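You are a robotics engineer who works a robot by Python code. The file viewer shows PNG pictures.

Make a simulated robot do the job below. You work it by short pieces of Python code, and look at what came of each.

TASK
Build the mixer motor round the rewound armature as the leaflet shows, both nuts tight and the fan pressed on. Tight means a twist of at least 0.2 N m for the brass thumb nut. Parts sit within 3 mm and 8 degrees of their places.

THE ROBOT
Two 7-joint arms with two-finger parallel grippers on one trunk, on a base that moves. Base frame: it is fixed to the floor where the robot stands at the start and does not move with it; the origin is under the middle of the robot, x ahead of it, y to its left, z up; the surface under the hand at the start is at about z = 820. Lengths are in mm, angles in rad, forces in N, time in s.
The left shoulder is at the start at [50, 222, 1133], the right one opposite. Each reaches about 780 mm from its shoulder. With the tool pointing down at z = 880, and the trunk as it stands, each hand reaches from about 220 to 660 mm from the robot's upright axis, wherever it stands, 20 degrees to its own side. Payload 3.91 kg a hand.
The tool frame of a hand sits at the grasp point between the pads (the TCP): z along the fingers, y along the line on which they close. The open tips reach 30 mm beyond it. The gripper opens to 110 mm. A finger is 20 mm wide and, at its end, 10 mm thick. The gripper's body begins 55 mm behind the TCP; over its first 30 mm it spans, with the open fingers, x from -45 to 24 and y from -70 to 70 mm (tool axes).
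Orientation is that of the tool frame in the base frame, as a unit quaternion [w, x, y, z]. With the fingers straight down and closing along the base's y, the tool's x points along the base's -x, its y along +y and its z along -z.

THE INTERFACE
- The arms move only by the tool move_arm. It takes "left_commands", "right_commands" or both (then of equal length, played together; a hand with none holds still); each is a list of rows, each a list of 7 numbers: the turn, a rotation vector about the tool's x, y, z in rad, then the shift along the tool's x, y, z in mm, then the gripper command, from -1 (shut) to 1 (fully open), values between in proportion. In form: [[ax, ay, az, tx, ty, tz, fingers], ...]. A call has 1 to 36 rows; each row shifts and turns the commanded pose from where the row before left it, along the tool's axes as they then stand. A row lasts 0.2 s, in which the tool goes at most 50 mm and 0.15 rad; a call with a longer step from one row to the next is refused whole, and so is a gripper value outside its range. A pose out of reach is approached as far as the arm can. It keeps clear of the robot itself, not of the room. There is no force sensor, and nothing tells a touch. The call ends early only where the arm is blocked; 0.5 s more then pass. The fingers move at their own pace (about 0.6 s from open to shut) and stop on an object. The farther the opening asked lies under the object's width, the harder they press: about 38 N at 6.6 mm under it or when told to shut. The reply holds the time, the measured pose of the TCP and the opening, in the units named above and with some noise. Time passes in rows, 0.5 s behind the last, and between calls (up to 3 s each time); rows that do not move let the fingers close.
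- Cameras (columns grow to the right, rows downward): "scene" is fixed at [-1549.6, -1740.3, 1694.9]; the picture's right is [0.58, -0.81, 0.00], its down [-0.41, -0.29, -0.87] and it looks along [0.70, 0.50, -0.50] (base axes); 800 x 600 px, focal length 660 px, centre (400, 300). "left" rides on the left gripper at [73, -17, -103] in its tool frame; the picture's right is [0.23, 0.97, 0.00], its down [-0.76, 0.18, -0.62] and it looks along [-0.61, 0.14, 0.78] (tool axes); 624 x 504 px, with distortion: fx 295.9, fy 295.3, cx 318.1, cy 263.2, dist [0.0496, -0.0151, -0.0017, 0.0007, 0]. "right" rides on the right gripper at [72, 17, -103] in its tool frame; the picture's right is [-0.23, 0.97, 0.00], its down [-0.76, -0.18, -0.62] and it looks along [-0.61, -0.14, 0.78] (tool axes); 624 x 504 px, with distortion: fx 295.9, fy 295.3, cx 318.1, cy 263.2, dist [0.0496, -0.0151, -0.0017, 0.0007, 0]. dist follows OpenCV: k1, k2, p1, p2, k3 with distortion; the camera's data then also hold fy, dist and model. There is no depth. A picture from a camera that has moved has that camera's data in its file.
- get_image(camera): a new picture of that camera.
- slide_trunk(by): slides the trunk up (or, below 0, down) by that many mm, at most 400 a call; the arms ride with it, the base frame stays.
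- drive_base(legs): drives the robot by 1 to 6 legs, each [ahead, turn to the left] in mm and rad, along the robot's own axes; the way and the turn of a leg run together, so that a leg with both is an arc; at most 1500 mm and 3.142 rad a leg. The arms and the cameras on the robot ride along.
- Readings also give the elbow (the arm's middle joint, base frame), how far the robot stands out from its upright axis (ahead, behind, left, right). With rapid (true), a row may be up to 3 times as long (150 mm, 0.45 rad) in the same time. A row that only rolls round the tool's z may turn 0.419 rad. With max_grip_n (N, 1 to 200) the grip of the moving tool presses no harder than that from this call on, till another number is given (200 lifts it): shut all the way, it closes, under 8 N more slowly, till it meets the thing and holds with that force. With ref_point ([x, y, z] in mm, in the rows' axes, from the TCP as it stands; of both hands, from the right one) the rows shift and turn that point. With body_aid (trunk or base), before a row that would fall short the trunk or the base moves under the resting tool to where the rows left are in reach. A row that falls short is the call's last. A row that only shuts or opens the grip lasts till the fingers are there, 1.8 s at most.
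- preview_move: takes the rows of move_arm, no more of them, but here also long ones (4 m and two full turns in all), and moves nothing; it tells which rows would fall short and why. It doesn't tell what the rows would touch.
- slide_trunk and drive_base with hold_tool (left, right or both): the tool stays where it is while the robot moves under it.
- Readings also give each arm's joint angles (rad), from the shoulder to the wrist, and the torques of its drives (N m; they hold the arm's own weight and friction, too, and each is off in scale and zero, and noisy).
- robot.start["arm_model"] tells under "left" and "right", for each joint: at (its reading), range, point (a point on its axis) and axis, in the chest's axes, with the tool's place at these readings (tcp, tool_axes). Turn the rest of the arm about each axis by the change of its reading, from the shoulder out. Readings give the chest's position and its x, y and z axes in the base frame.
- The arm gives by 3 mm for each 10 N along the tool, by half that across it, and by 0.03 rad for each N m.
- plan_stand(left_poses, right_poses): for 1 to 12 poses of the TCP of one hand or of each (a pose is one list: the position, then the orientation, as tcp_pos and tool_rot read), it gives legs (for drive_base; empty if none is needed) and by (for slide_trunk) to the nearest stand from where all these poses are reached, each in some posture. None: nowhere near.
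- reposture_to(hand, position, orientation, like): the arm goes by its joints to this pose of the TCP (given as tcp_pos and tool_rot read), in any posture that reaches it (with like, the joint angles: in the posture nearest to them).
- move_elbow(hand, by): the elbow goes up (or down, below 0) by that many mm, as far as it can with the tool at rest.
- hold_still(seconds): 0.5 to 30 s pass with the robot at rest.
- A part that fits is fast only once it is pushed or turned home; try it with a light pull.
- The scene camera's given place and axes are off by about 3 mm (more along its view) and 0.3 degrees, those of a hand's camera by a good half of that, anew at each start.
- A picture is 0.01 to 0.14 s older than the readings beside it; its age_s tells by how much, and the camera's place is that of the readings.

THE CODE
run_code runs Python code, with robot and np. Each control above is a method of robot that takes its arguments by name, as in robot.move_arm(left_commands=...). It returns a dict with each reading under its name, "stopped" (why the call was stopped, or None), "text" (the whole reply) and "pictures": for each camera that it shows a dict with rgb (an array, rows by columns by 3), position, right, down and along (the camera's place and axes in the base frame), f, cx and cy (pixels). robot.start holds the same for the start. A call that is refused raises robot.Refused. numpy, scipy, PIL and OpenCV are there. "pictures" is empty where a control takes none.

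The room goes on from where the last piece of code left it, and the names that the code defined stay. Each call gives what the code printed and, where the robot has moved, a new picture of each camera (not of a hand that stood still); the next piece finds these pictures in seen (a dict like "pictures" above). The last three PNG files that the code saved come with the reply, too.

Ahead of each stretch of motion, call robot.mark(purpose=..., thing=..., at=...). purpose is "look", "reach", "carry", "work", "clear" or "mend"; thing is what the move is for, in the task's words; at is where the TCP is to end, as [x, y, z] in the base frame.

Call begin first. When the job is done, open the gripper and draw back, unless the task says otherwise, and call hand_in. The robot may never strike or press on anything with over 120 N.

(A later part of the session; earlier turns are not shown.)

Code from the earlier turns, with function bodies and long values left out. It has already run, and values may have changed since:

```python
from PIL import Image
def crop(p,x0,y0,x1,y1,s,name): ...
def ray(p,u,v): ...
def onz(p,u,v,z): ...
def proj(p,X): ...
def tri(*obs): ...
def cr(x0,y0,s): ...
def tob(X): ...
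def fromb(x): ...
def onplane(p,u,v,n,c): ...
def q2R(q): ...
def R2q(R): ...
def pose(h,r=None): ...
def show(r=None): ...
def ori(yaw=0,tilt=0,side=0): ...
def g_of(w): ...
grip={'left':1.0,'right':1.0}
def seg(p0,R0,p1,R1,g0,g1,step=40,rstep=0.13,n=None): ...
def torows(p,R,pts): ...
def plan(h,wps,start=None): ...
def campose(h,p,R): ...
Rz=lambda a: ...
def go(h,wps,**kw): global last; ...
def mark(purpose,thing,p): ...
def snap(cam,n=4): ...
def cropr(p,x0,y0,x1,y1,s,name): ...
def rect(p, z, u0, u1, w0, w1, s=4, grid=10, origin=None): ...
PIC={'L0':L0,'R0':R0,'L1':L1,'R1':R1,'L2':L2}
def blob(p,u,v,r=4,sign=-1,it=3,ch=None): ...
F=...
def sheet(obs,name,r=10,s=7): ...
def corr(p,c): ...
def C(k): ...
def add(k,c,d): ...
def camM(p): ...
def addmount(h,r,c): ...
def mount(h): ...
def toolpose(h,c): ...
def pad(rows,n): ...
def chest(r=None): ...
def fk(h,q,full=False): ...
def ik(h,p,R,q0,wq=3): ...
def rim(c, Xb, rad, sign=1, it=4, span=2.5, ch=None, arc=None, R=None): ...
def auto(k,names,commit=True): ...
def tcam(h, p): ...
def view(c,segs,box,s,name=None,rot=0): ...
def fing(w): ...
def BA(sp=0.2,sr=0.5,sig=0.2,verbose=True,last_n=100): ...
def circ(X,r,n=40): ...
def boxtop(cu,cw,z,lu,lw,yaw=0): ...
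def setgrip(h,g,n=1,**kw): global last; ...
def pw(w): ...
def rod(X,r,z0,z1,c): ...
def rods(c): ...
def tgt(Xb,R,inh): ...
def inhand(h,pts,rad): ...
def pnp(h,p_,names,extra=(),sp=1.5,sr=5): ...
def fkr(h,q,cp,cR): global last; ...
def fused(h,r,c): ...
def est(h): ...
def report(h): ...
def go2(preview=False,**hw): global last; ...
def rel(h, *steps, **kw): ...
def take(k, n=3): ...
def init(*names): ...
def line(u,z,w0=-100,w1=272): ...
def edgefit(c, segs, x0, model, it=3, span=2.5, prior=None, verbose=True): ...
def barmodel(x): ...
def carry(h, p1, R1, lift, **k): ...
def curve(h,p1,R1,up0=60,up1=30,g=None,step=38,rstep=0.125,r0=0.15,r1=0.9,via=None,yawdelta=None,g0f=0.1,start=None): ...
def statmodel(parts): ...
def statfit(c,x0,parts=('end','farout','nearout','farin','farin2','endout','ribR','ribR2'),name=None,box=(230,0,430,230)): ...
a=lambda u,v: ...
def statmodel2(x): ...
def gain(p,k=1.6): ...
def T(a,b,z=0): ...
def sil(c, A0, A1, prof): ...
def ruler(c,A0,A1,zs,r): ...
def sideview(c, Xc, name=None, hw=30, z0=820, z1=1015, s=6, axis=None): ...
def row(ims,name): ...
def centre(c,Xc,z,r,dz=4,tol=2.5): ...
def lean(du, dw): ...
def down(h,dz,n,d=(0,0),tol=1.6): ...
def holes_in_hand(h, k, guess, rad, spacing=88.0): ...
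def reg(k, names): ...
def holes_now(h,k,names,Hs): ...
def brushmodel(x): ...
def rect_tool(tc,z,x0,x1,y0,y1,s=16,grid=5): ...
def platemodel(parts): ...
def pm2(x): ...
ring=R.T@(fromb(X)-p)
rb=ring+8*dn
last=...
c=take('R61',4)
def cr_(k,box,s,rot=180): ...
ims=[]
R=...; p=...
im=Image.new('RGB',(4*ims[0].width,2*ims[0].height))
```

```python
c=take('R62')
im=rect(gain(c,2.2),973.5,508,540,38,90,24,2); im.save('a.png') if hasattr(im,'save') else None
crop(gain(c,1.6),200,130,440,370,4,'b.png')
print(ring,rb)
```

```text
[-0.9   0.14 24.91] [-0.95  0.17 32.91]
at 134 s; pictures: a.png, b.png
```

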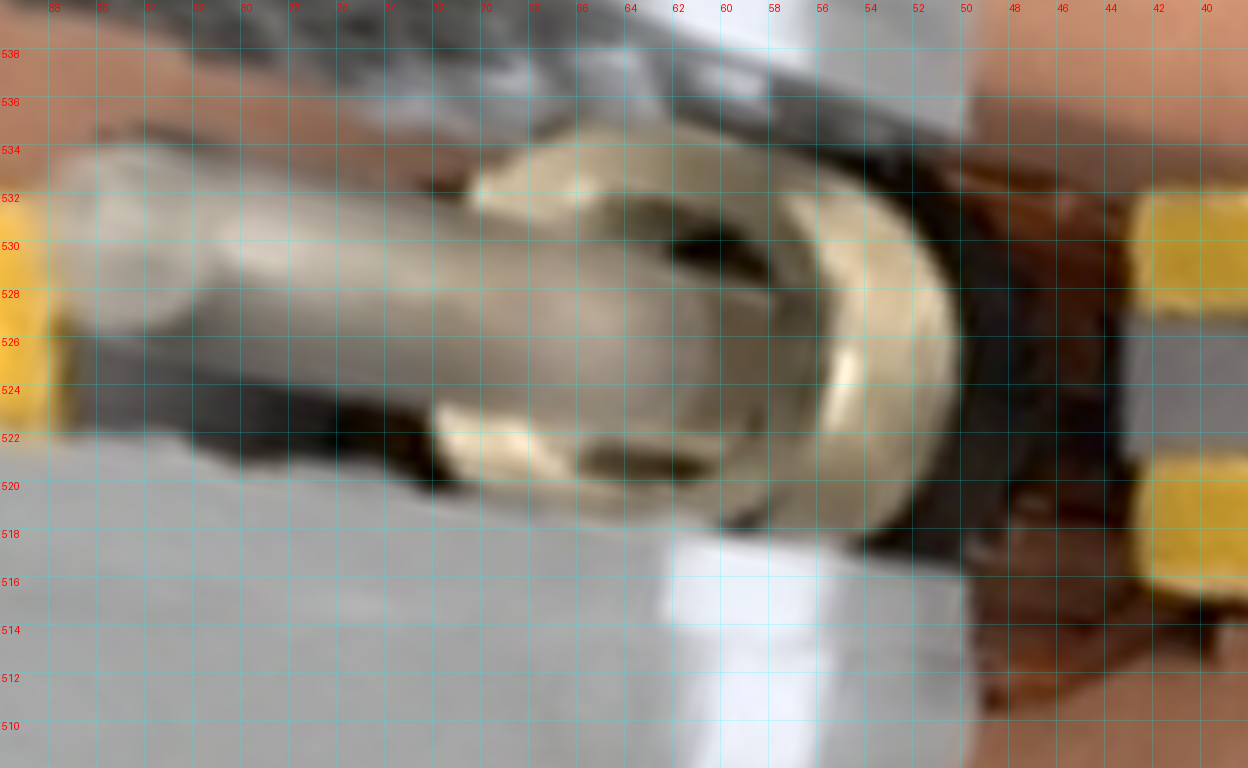

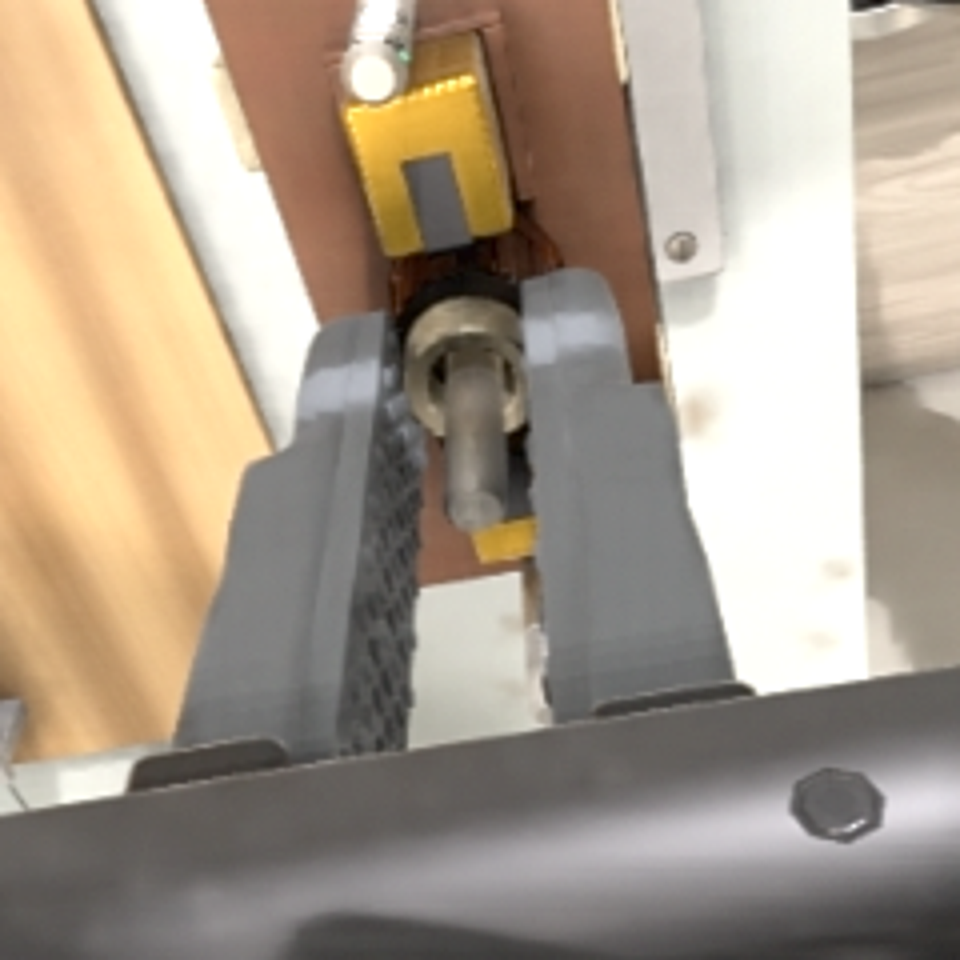

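```python
c=take('R62',12)
cc=dict(c); cc['rgb']=(255*np.clip(c['rgb']/255.*2.5,0,1)**0.55).astype(np.uint8)
rect(cc,973.5,508,540,38,76,26,2).save('a.png')
c60=C('R60'); cc=dict(c60); cc['rgb']=(255*np.clip(c60['rgb']/255.*2.5,0,1)**0.55).astype(np.uint8)
rect(cc,973.5,508,540,38,76,26,2).save('b.png')
print(tob(c['position']),tob(c['tool'][0]),tob(c['tool'][0]+c['tool'][1]@rb))
```

```text
[ 505.96  -19.56 1112.06] [ 524.38   55.89 1009.14] [524.23  56.98 976.23]
at 134 s; pictures: a.png, b.png
```

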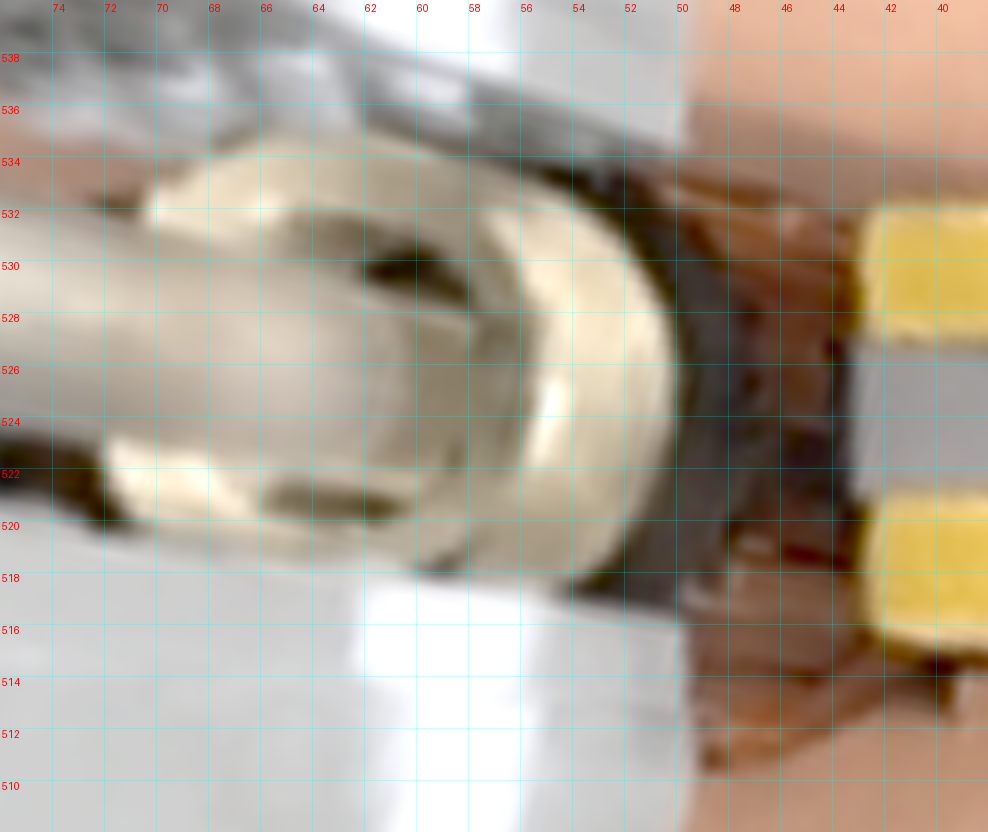

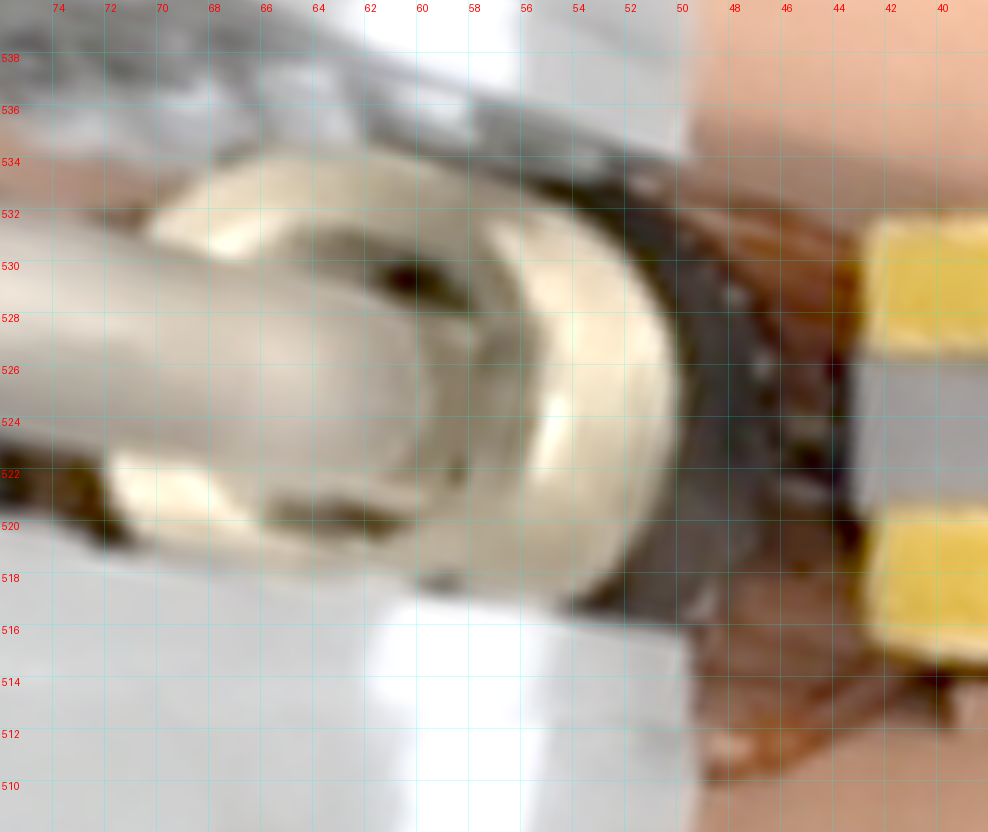

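```python
p,R=est('right'); x0=tob(p+R@rb); R1=lean(0,4)@R
mark('carry','spacer ring',tgt(x0+[-0.3,2,-3],R1,rb))
w=[dict(p=tgt(x0+[-0.3,0.3,2.8],R1,rb),R=R1,n=3),dict(p=tgt(x0+[-0.3,2.2,2.3],R1,rb),R=R1,n=4)]
go2(right=w)
c=take('R63',6); p,R=c['tool']; print(x0,tob(p+R@rb),last['right_joint torques'])
cc=dict(c); cc['rgb']=(255*np.clip(c['rgb']/255.*2.5,0,1)**0.55).astype(np.uint8)
rect(cc,973.5,508,540,38,76,26,2).save('a.png')
```

```text
right at [ 522.71   55.86 1009.05] fk [ 522.82   55.67 1009.29] yaw 89.91 lean [-0.09  3.81] width 16.0 tq [10.57  0.23  3.64 -1.02 -0.12  0.03  0.03] chz 1137.5 stop None
   n 7 err [-1.37  0.07 -2.23] rot [-0.45  0.12  0.01] q [ 1.69  0.26 -1.47  1.98  1.72 -1.58  0.16]
[524.23  56.98 976.23] [522.48  59.   976.28] [10.57, 0.23, 3.64, -1.02, -0.12, 0.03, 0.03]
at 136 s; pictures: scene, right, a.png
```

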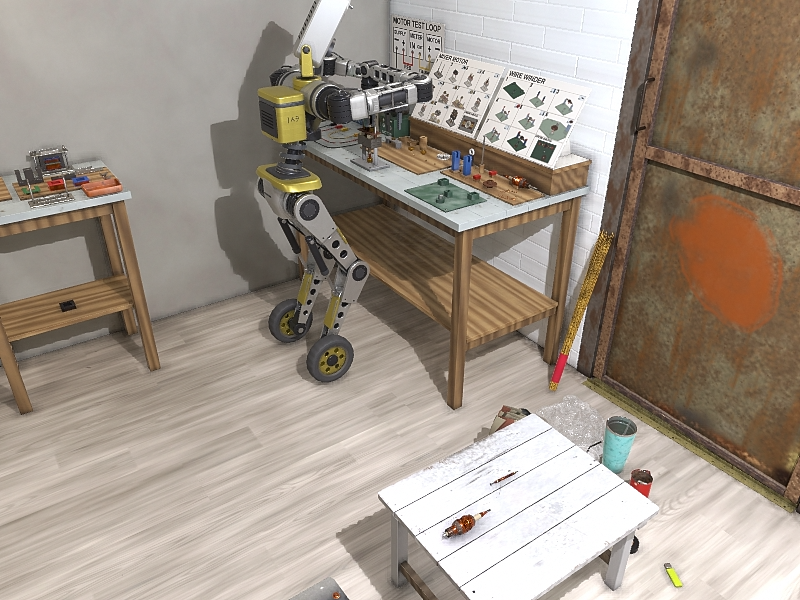

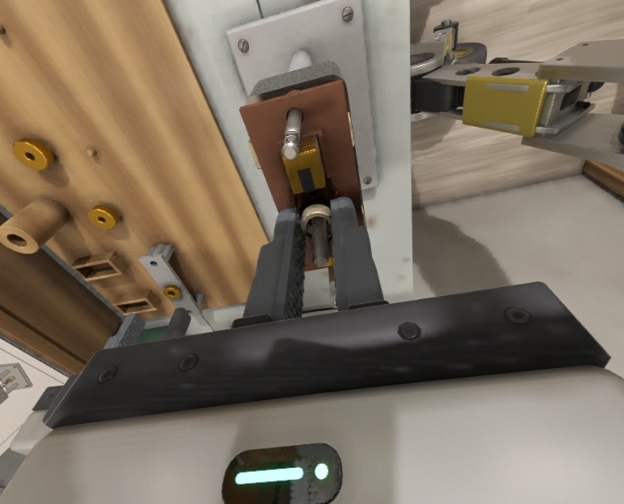

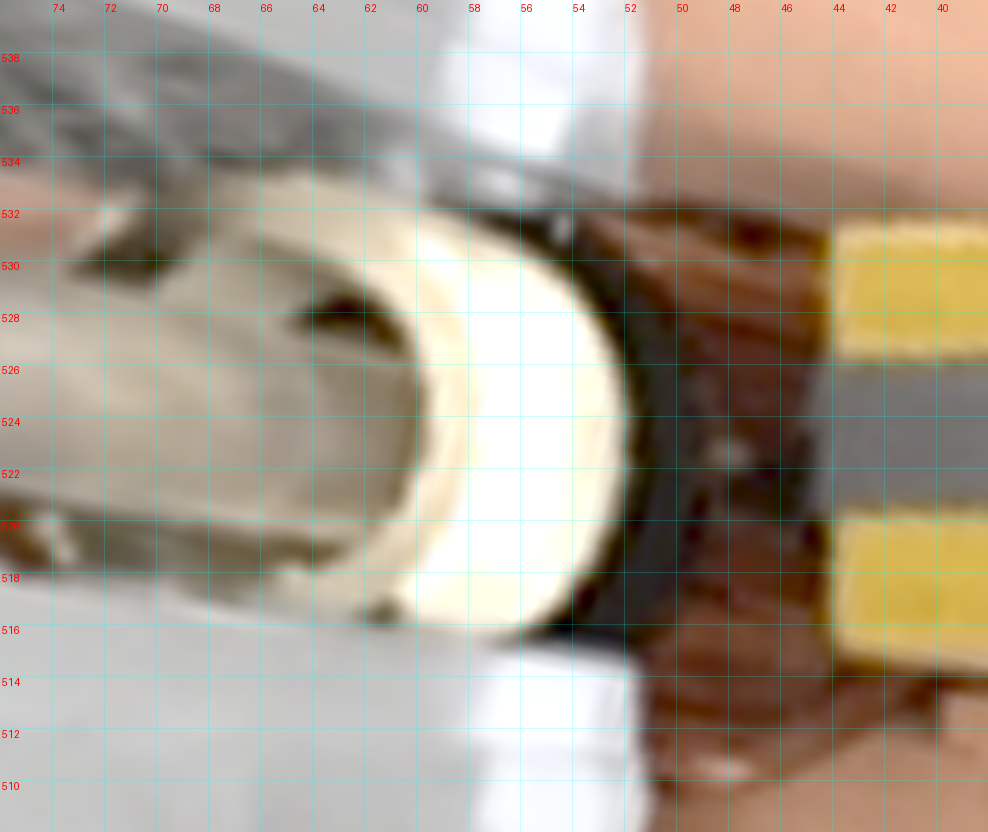

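```python
for k in PIC:
    if k[0]=='R' and int(''.join(ch for ch in k[1:] if ch.isdigit()) or 0)>=38 and 'tool' in PIC[k]:
        p,R=PIC[k]['tool']; print(k,tob(p),'cam',tob(PIC[k]['position']),'rb',tob(p+R@rb))
ims=[]
for k in ('R55','R56','R60','R62','R63'):
    cc=dict(C(k)); cc['rgb']=(255*np.clip(cc['rgb']/255.*2.2,0,1)**0.6).astype(np.uint8)
    ims.append(rect(cc,973.5,510,538,38,76,10,2))
row(ims,'a.png')
```

```text
R38 [ 522.81   31.96 1016.13] cam [ 505.62  -39.85 1119.79] rb [522.61  32.99 983.23]
R39 [ 524.4    32.18 1002.91] cam [ 507.92  -39.78 1106.6 ] rb [524.19  33.21 970.  ]
R40 [ 525.09   32.55 1000.74] cam [ 507.96  -39.82 1104.12] rb [525.05  33.72 967.83]
R41 [ 524.2    31.11 1001.89] cam [ 507.64  -41.   1105.56] rb [523.99  32.18 968.99]
R42 [ 524.07   32.05 1001.59] cam [ 507.53  -39.89 1105.32] rb [523.87  33.11 968.68]
R43 [523.81  32.2  995.99] cam [ 507.15  -39.97 1099.53] rb [523.66  33.35 963.09]
R44 [683.4   27.12 881.6 ] cam [662.18  97.92 985.38] rb [683.99  26.26 848.69]
R45 [683.61  25.45 863.69] cam [661.87  96.12 967.48] rb [684.19  24.59 830.78]
R46 [ 523.53   83.9  1015.43] cam [ 505.9    11.68 1118.93] rb [523.5   85.07 982.53]
R47 [ 524.18   81.74 1002.89] cam [ 507.56   10.14 1107.04] rb [524.    82.65 969.98]
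R48 [ 523.44   81.33 1001.51] cam [ 506.75    9.56 1105.61] rb [523.31  82.29 968.6 ]
R49 [ 523.44   81.33 1001.51] cam [ 506.75    9.56 1105.61] rb [523.31  82.29 968.6 ]
R50 [523.54  82.4  995.45] cam [ 506.7    10.71 1099.56] rb [523.42  83.33 962.54]
R51 [680.97 -31.64 875.44] cam [ 663.82 -102.75  979.87] rb [680.87 -30.86 842.53]
R52 [680.67 -31.85 860.52] cam [ 663.4  -102.88  964.94] rb [680.62 -31.09 827.6 ]
R53 [ 525.52   54.68 1053.43] cam [ 508.85  -17.08 1157.48] rb [ 525.28   55.66 1020.52]
R54 [ 523.57   54.97 1014.08] cam [ 506.94  -16.84 1118.15] rb [523.31  55.97 981.18]
R55 [ 524.07   56.81 1009.49] cam [ 507.24  -14.95 1113.56] rb [523.86  57.79 976.58]
R56 [ 524.78   56.09 1009.05] cam [ 508.09  -15.75 1113.06] rb [524.53  57.11 976.15]
R57 [ 525.11   56.13 1010.03] cam [ 508.35  -15.48 1114.17] rb [524.88  57.08 977.12]
R58 [ 523.08   55.87 1010.21] cam [ 506.47  -15.7  1114.41] rb [522.83  56.79 977.3 ]
R59 [ 523.16   55.85 1010.21] cam [ 506.52  -15.71 1114.41] rb [522.92  56.77 977.3 ]
R60 [ 523.8    55.67 1009.65] cam [ 507.2   -16.03 1113.78] rb [523.59  56.63 976.74]
R61 [ 524.38   55.89 1009.14] cam [ 507.49  -16.22 1112.93] rb [524.23  56.98 976.23]
R62 [ 524.38   55.89 1009.14] cam [ 507.49  -16.22 1112.93] rb [524.23  56.98 976.23]
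R63 [ 522.7    55.87 1009.05] cam [ 506.05  -22.55 1108.21] rb [522.48  59.   976.28]
at 136 s; pictures: a.png
```

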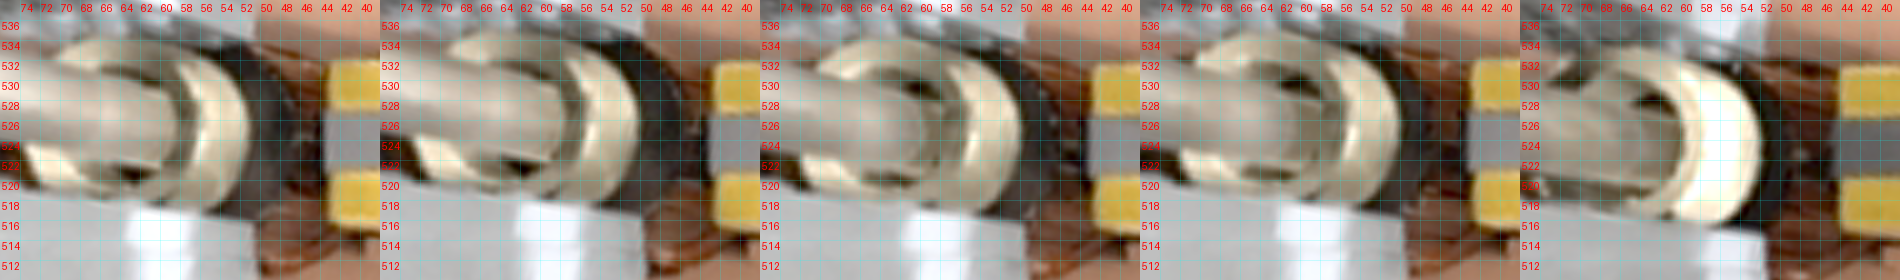

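```python
for k in PIC:
    c=C(k); pos=tob(c['position']); d=np.array([523.5,56.7,975])-pos
    if np.linalg.norm(d)<420:
        q=proj(c,fromb([523.5,56.7,975]))[0]
        if 0<q[0]<624 and 0<q[1]<330: print(k,pos.round(0),'dist',round(np.linalg.norm(d)),'elev',round(np.degrees(np.arcsin(-d[2]/np.linalg.norm(d)))),q.round(0))
```

```text
L0 [ 310.  110. 1294.] dist 388 elev 55 [178. 192.]
L1 [ 538.   35. 1294.] dist 320 elev 85 [348.   7.]
R3 [ 625. -114. 1148.] dist 264 elev 41 [342. 236.]
R6 [ 507.  -16. 1167.] dist 206 elev 69 [318. 171.]
R7 [ 505.  -15. 1119.] dist 162 elev 63 [316. 205.]
R8 [ 506.  -16. 1055.] dist 110 elev 47 [316. 286.]
R9 [ 602. -236. 1118.] dist 335 elev 25 [353. 215.]
L12 [ 505.  105. 1138.] dist 171 elev 72 [330. 150.]
R12 [ 603. -236. 1119.] dist 336 elev 25 [353. 215.]
L13 [ 507.  100. 1130.] dist 162 elev 73 [330. 143.]
L14 [ 507.  100. 1078.] dist 113 elev 66 [334. 188.]
R14 [ 602. -235. 1119.] dist 335 elev 25 [353. 215.]
L16 [ 795.  230. 1014.] dist 325 elev 7 [490. 226.]
L17 [ 508.  155. 1142.] dist 194 elev 59 [306. 225.]
L18 [ 506.  160. 1130.] dist 187 elev 56 [306. 236.]
L19 [ 506.  159. 1122.] dist 180 elev 55 [307. 242.]
R19 [ 602. -235. 1119.] dist 335 elev 26 [353. 215.]
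L20 [ 507.  159. 1124.] dist 181 elev 55 [306. 242.]
L21 [ 508.  159. 1077.] dist 146 elev 45 [301. 297.]
R21 [ 603. -235. 1119.] dist 335 elev 25 [353. 215.]
R22 [ 602. -235. 1119.] dist 335 elev 25 [353. 216.]
R23 [ 602. -235. 1119.] dist 335 elev 25 [353. 215.]
L25 [ 418.   41. 1198.] dist 248 elev 64 [327. 104.]
R25 [ 603. -235. 1119.] dist 335 elev 25 [353. 215.]
L26 [ 420.   39. 1129.] dist 186 elev 56 [322. 163.]
R26 [ 603. -235. 1119.] dist 335 elev 25 [353. 215.]
R27 [ 603. -235. 1119.] dist 335 elev 26 [353. 215.]
L27 [ 421.   40. 1081.] dist 148 elev 45 [317. 220.]
L28 [ 420.   38. 1071.] dist 142 elev 42 [319. 235.]
R28 [ 602. -235. 1119.] dist 335 elev 26 [353. 215.]
R29 [ 602. -235. 1119.] dist 335 elev 25 [353. 215.]
L32 [ 508.  131. 1160.] dist 200 elev 68 [316. 175.]
R32 [ 602. -235. 1119.] dist 334 elev 25 [353. 215.]
L33 [ 507.  131. 1149.] dist 190 elev 66 [318. 183.]
R33 [ 602. -235. 1119.] dist 334 elev 25 [353. 215.]
L34 [ 506.  130. 1083.] dist 132 elev 55 [320. 243.]
R34 [ 602. -235. 1119.] dist 334 elev 26 [353. 215.]
R38 [ 504.  -43. 1119.] dist 176 elev 55 [325. 245.]
R39 [ 506.  -43. 1106.] dist 165 elev 52 [328. 258.]
R40 [ 506.  -43. 1103.] dist 163 elev 52 [329. 260.]
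R41 [ 506.  -44. 1105.] dist 165 elev 52 [328. 261.]
R42 [ 506.  -43. 1104.] dist 164 elev 52 [327. 260.]
R43 [ 506.  -43. 1099.] dist 160 elev 51 [327. 266.]
R46 [ 504.    8. 1118.] dist 152 elev 70 [304. 160.]
R47 [ 506.    7. 1106.] dist 141 elev 68 [306. 174.]
R48 [ 505.    6. 1105.] dist 140 elev 68 [304. 177.]
R49 [ 505.    6. 1105.] dist 140 elev 68 [304. 177.]
R50 [ 505.    7. 1099.] dist 134 elev 67 [303. 180.]
R53 [ 507.  -20. 1157.] dist 198 elev 67 [321. 183.]
R54 [ 505.  -20. 1117.] dist 163 elev 61 [317. 213.]
R55 [ 506.  -18. 1113.] dist 158 elev 61 [318. 215.]
R56 [ 507.  -19. 1112.] dist 158 elev 60 [319. 216.]
R57 [ 507.  -19. 1113.] dist 158 elev 61 [320. 215.]
R58 [ 505.  -19. 1114.] dist 159 elev 61 [316. 216.]
R59 [ 505.  -19. 1114.] dist 159 elev 61 [316. 216.]
R60 [ 506.  -19. 1113.] dist 159 elev 60 [318. 216.]
R61 [ 506.  -20. 1112.] dist 158 elev 60 [319. 216.]
R62 [ 506.  -20. 1112.] dist 158 elev 60 [319. 216.]
R63 [ 505.  -26. 1107.] dist 157 elev 57 [315. 213.]
at 136 s; pictures: none, as the robot has not moved
```

```python
X=[523.5,56.7,975]
row([sideview(gain(C(k),1.5),X,z0=945,z1=1020,s=10,hw=22) for k in('R29','R34','L34','R43')],'a.png')
print([k for k in PIC])
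import os,glob; print(glob.glob('*.png'))
```

```text
['L0', 'R0', 'L1', 'R1', 'L2', 'L3', 'R3', 'R4', 'R5', 'R6', 'R7', 'L7', 'R8', 'R9', 'L9', 'L10', 'L11', 'L12', 'R12', 'L13', 'L14', 'R14', 'L15', 'L16', 'L17', 'L18', 'L19', 'R19', 'L20', 'L21', 'R21', 'L22', 'R22', 'L23', 'R23', 'L24', 'L25', 'R25', 'L26', 'R26', 'R27', 'L27', 'L28', 'R28', 'L29', 'R29', 'L30', 'L31', 'L32', 'R32', 'L33', 'R33', 'L34', 'R34', 'R35', 'L35', 'R36', 'R37', 'R38', 'R39', 'R40', 'R41', 'R42', 'R43', 'R44', 'R45', 'R46', 'R47', 'R48', 'R49', 'R50', 'R51', 'R52', 'R53', 'R54', 'R55', 'R56', 'R57', 'R58', 'R59', 'R60', 'R61', 'R62', 'R63']
['a.png', 'c.png', 'b.png']
at 136 s; pictures: a.png
```

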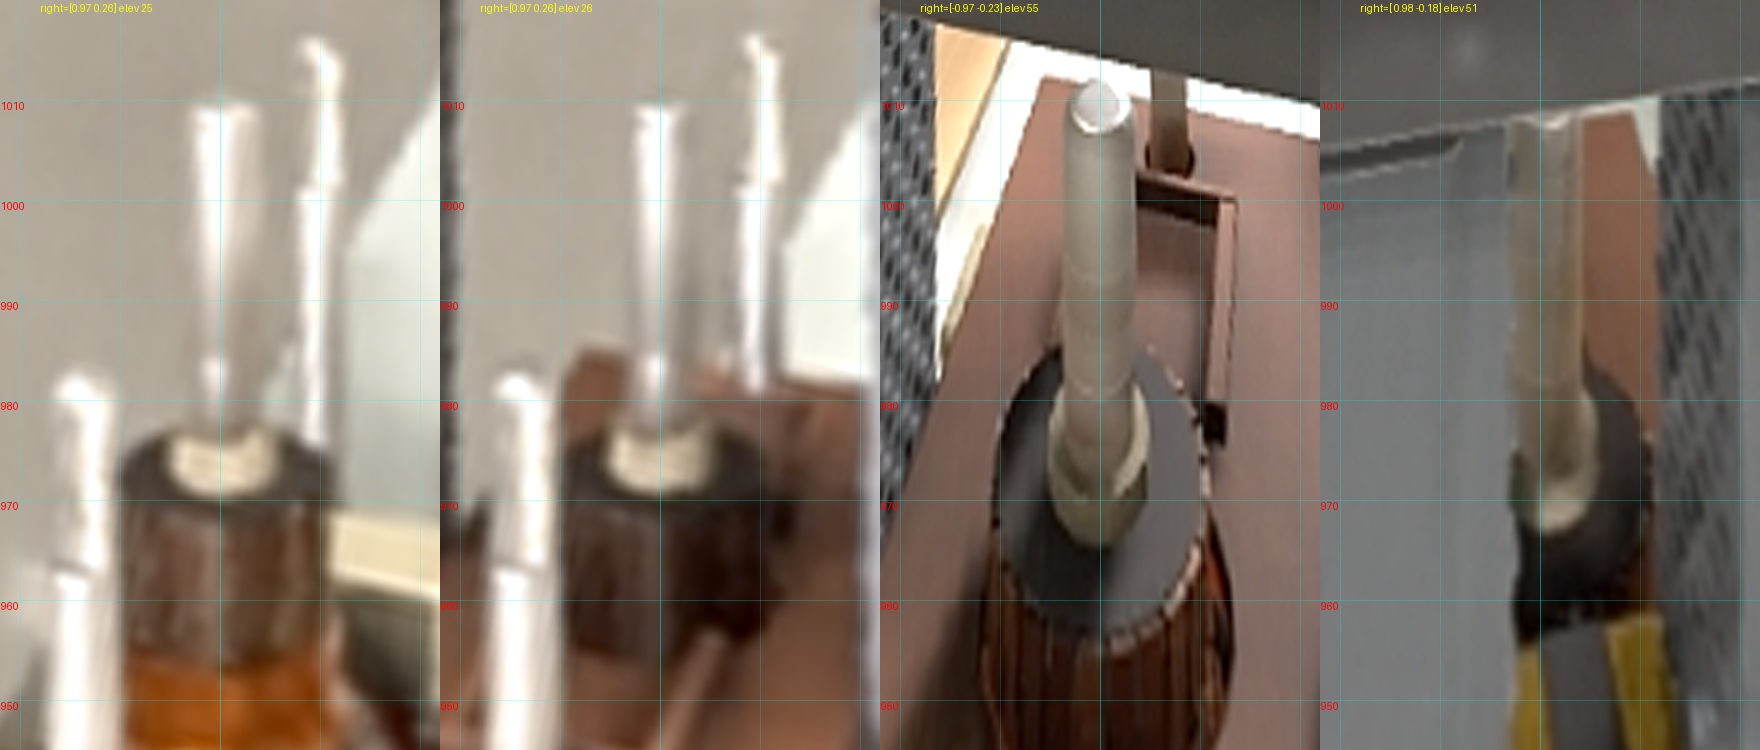

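```python
rel('right',((-0.7,2.5,0.3),4))
c=take('R64',6); p,R=c['tool']; print(tob(p+R@rb),last['right_joint torques'])
cc=dict(c); cc['rgb']=(255*np.clip(c['rgb']/255.*2.0,0,1)**0.55).astype(np.uint8)
rect(cc,973.5,508,540,38,96,22,2).save('a.png')
```

```text
right at [ 522.68   57.33 1007.55] fk [ 522.66   57.28 1007.83] yaw 89.79 lean [-0.16  3.69] width 16.0 tq [11.54 -0.19  4.52 -1.33 -0.13  0.39 -0.05] chz 1137.5 stop None
   n 4 err [ 0.68 -1.04 -1.8 ] rot [-0.12  0.08 -0.11] q [ 1.69  0.25 -1.47  1.97  1.72 -1.58  0.17]
[522.42  60.4  974.76] [11.54, -0.19, 4.52, -1.33, -0.13, 0.39, -0.05]
at 137 s; pictures: scene, a.png
```

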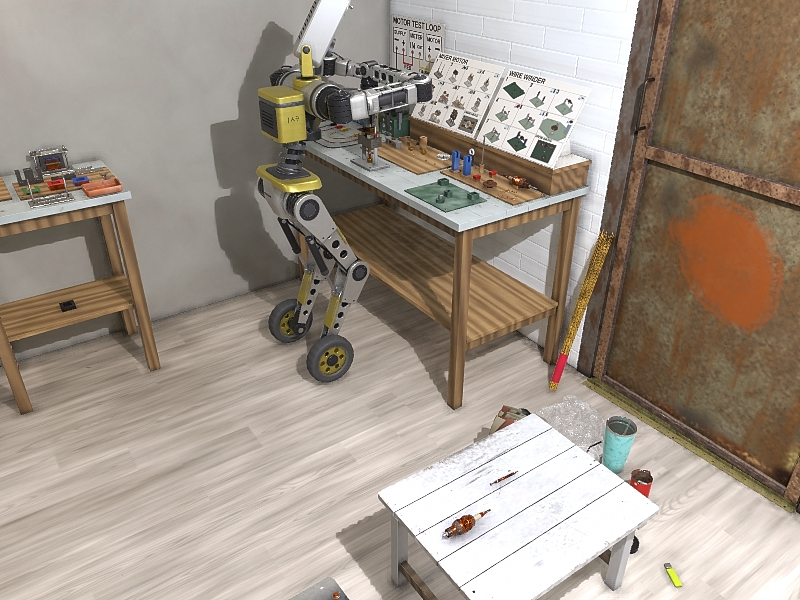

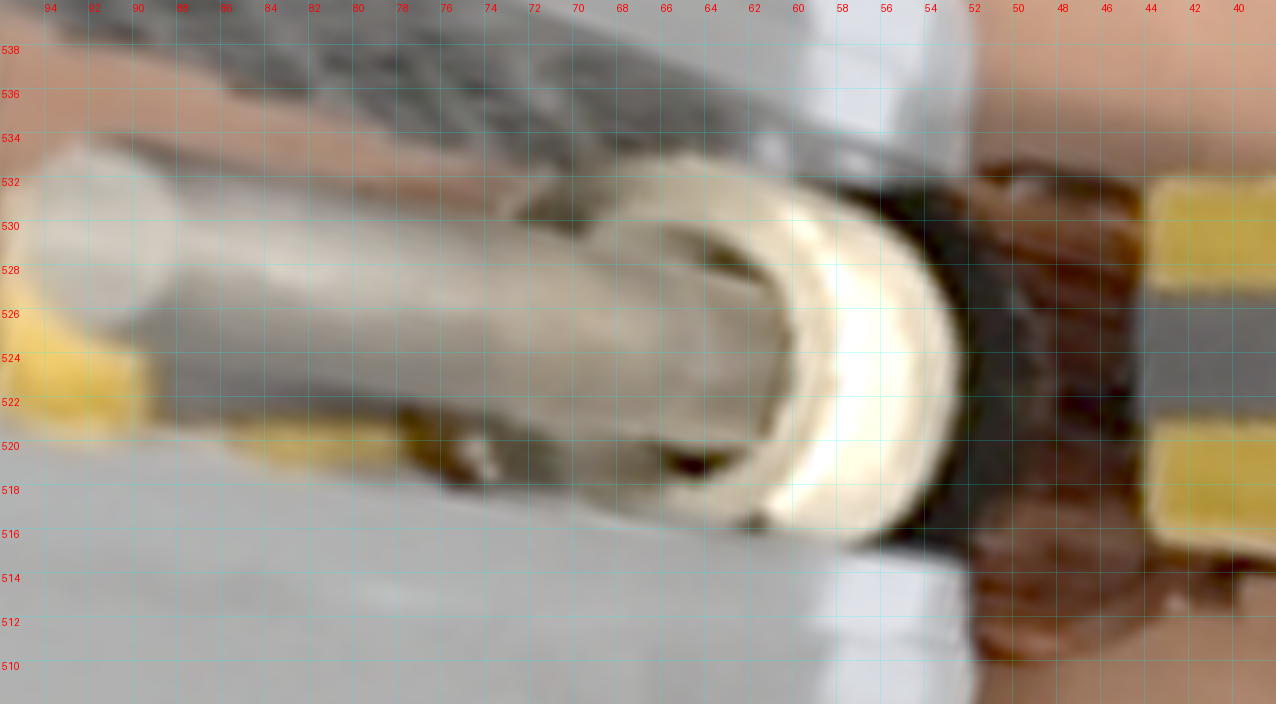

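```python
p,R=est('right'); x0=tob(p+R@rb); R1=lean(0,-3.8)@R
go2(right=[dict(p=tgt(x0+[0.7,-3.2,-2.2],R1,rb),R=R1,n=4)])
c=take('R65',6); p,R=c['tool']; print(tob(p+R@rb),last['right_joint torques'])
cc=dict(c); cc['rgb']=(255*np.clip(c['rgb']/255.*2.0,0,1)**0.55).astype(np.uint8)
rect(cc,973.5,508,540,38,96,22,2).save('a.png')
```

```text
right at [ 523.05   57.22 1005.95] fk [ 522.71   57.23 1005.95] yaw 89.88 lean [0.15 0.08] width 16.0 tq [11.53  0.38  4.37 -1.21 -0.03 -0.04  0.  ] chz 1137.5 stop None
   n 4 err [-0.33  0.9   0.48] rot [ 0.19 -0.32  0.08] q [ 1.7   0.21 -1.49  1.94  1.73 -1.62  0.17]
[522.97  58.22 973.03] [11.53, 0.38, 4.37, -1.21, -0.03, -0.04, 0.0]
at 138 s; pictures: scene, right, a.png
```

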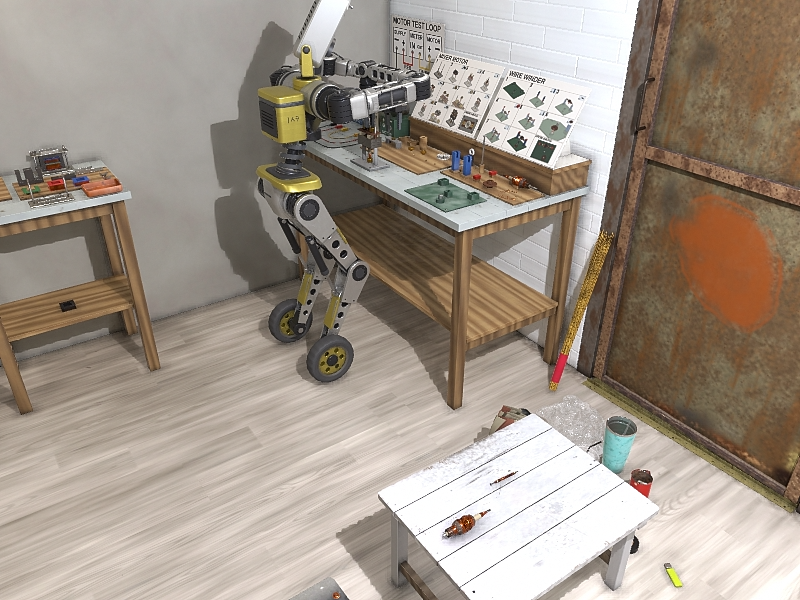

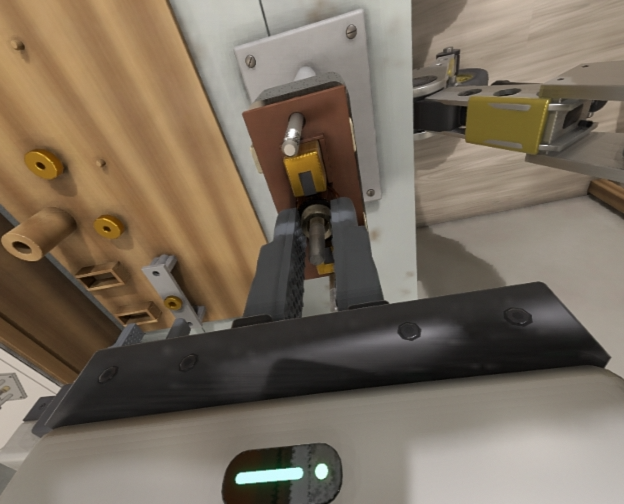

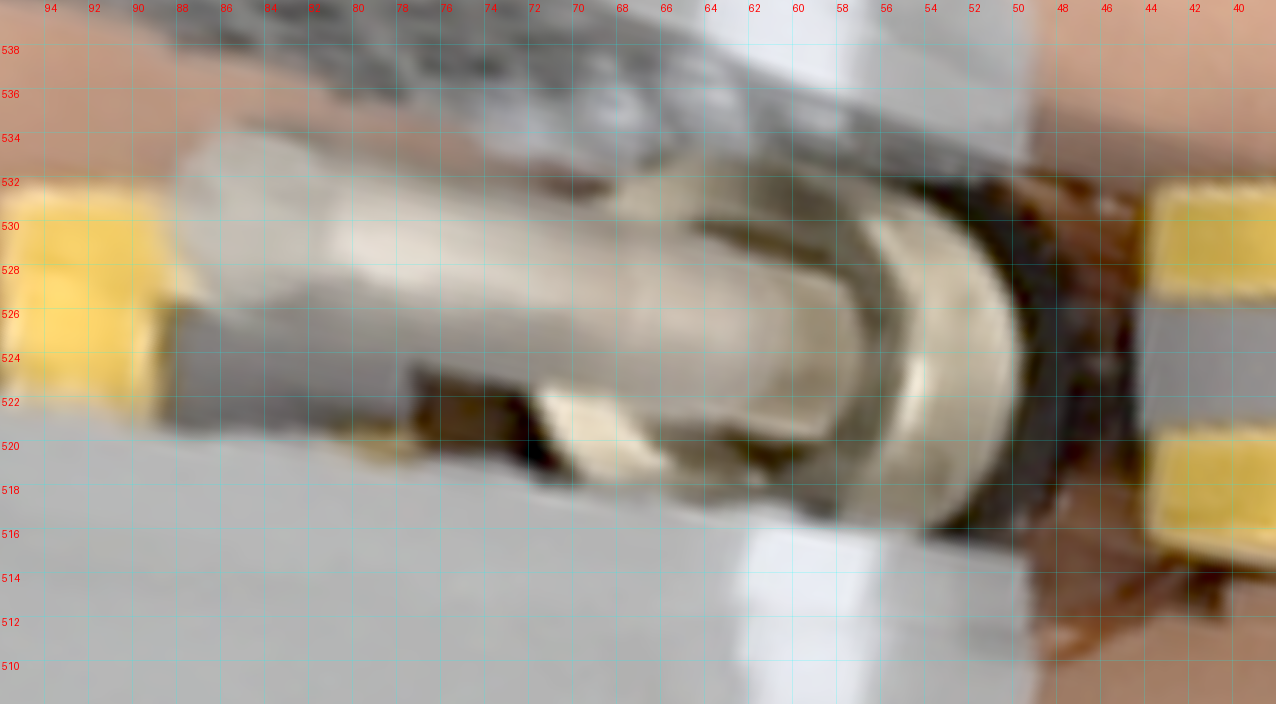

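```python
c=take('L36',5); print(tob(c['tool'][0]))
o=auto('L36',['br1','br2'],commit=False)
rect(gain(c,1.3),855.3,700,775,125,265,8,10).save('a.png')
Image.fromarray(c['rgb']).resize((1248,1008),Image.BICUBIC).save('b.png')
```

```text
[735.2  195.68 925.71]
L36 br1 [732.73 152.45 855.26] dia 7.77 0.01
L36 br2 [739.09 239.71 855.29] dia 7.87 0.09
at 138 s; pictures: a.png, b.png
```

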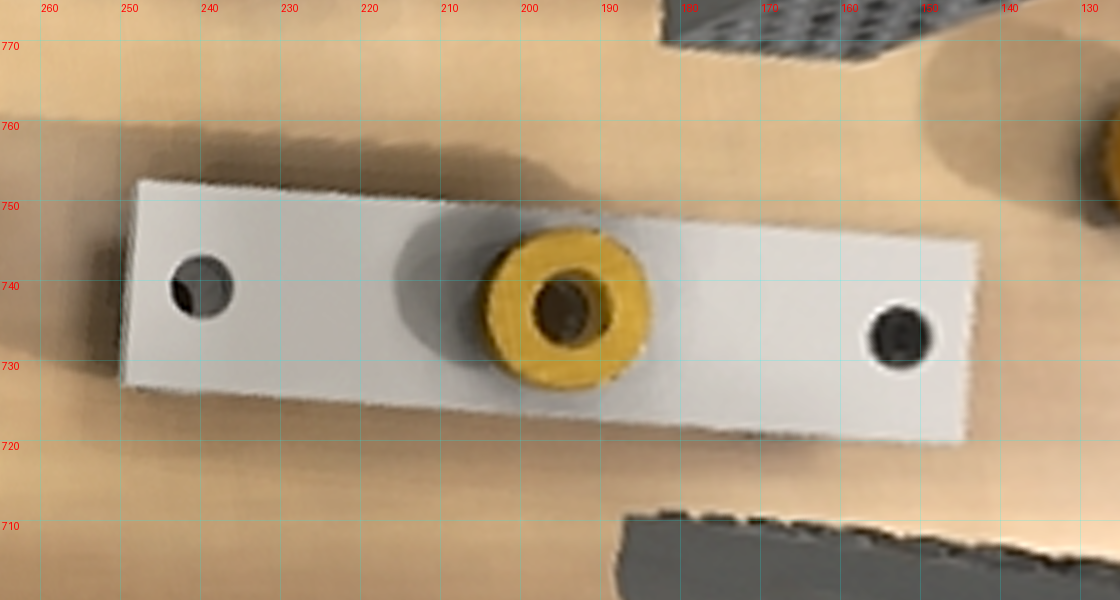

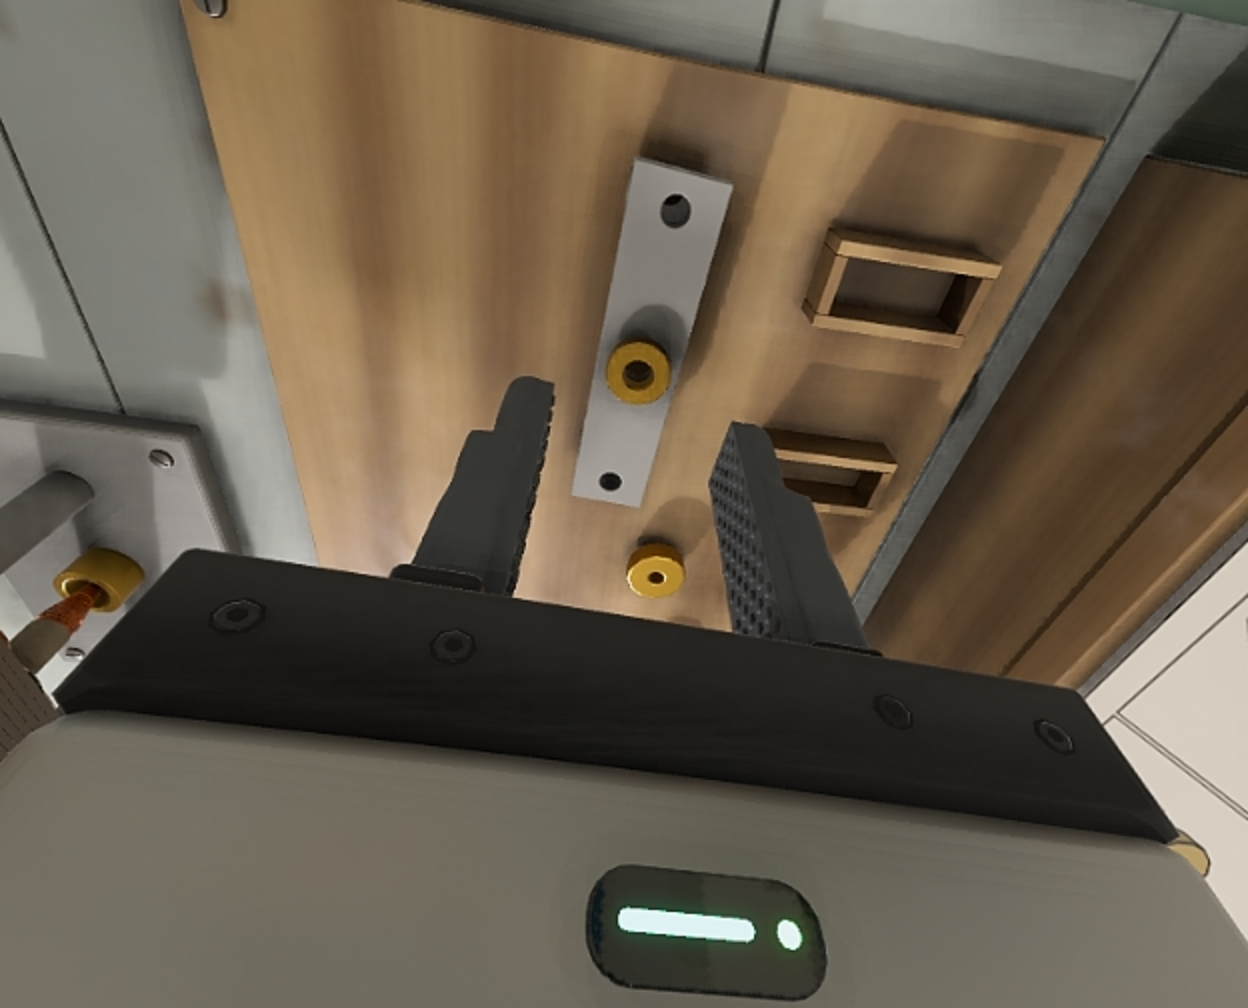

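```python
mark('clear','spacer ring',[590,-115,1075])
p,R=est('right'); x=tob(p)
w=[dict(p=x+[0,0,0.4],R=R,g=g_of(27),n=2),dict(p=x+[0,0,14],R=R,n=1),dict(p=x+[0,0,40],R=R,n=1)]
g0=grip['right']; grip['right']=g_of(27)
w+=curve('right',[590,-115,1075],ori(105,35),up0=45,up1=10,g=g_of(42),start=x+[0,0,40]); grip['right']=g0
go2(right=w)
mark('reach','bridge',[735.9,196.1,877])
go2(left=[dict(p=[735.9,196.1,900],R=ori(-94.15),n=2),dict(p=[735.9,196.1,877],R=ori(-94.15),n=3)])
c=take('R66',6); X=[523.5,56.7,975]
sideview(gain(c,1.4),X,z0=935,z1=1025,s=9,hw=45).save('a.png')
c=take('L37',4); p,R=c['tool']; print(tob(p)); o=auto('L37',['br1','br2'],commit=False)
```

```text
right at [ 591.17 -115.05 1073.69] fk [ 591.48 -115.5  1073.74] yaw 104.98 lean [-8.29 31.85] width 40.9 tq [10.26  0.67  4.17 -0.17  0.22  0.45  0.06] chz 1139.4 stop None
   n 13 err [ 1.17 -0.05 -1.31] rot [ 0.1  -0.16 -0.15] q [ 1.42  0.97 -1.07  1.91  2.08 -1.55 -0.82]
left at [735.45 196.63 877.02] fk [734.6  196.44 876.41] yaw -93.82 lean [-0.04  0.  ] width 43.6 tq [13.31  0.15  5.68 -1.38 -0.15 -0.05  0.09] chz 1131.3 stop None
   n 5 err [-0.45  0.53  0.02] rot [0.   0.04 0.33] q [ 1.61  0.51 -1.86  1.34  1.67 -1.32 -0.83]
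[735.46 196.61 877.02]
L37 br1 [732.49 152.94 855.26] dia 7.75 0.09
L37 br2 [738.77 240.03 855.29] dia 7.92 0.1
at 143 s; pictures: scene, right, left, a.png
```

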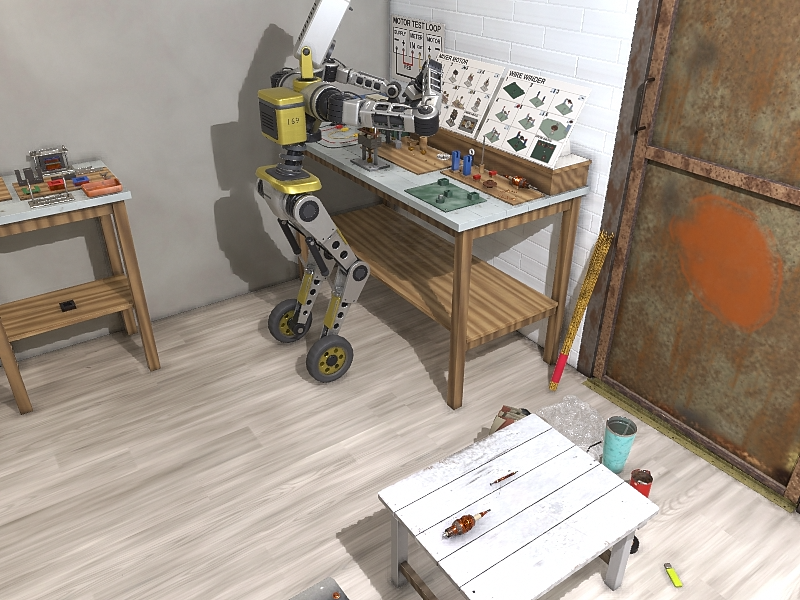

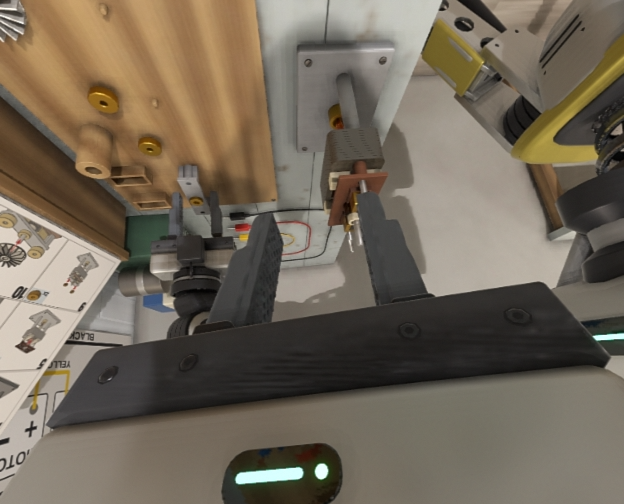

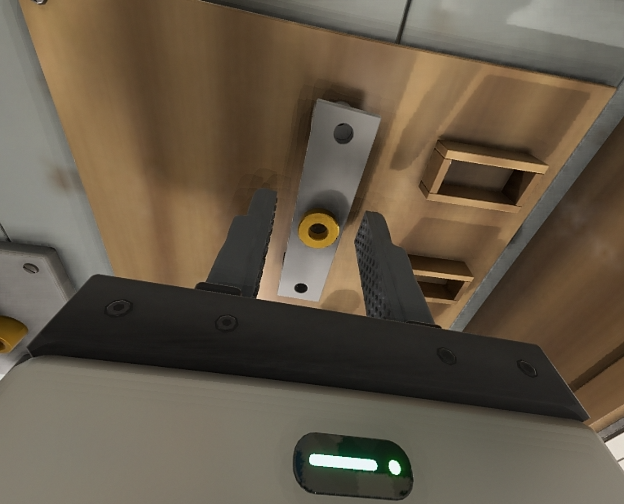

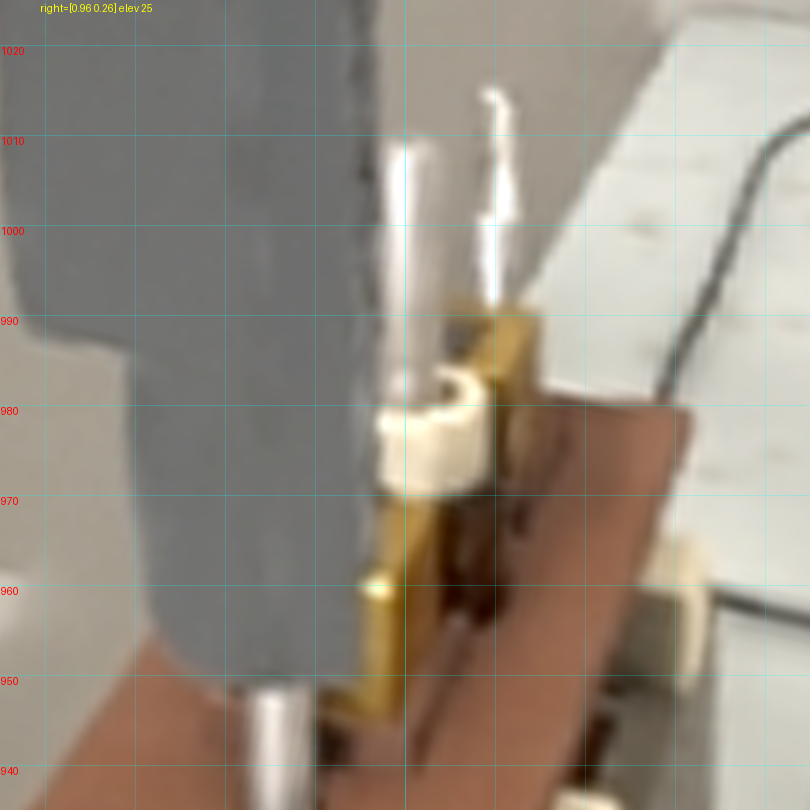

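```python
mark('reach','bridge',[735.5,196.6,877])
setgrip('left',-1)
c=take('L38',5); p,R=c['tool']
g=[R.T@(fromb(F[n])-p) for n in('br1','br2')]
HB=holes_in_hand('left','L38',g,3.9)
print(g)
view(c,[circ(tob(p+R@h),3.9) for h in HB],(240,70,420,320),4,'a.png')
```

```text
width 25.5 at [735.52 196.59 876.84] tq [13.86  0.52  5.59 -1.39 -0.16 -0.1   0.13]
uv [array([300.31, 287.99]), array([342.85, 133.39])] tool [array([-44.66,   0.01,  22.5 ]), array([43.34,  0.46, 22.5 ])]
[array([-44.36,   0.1 ,  21.58]), array([43.33,  0.53, 21.54])]
at 143 s; pictures: scene, left, a.png
```

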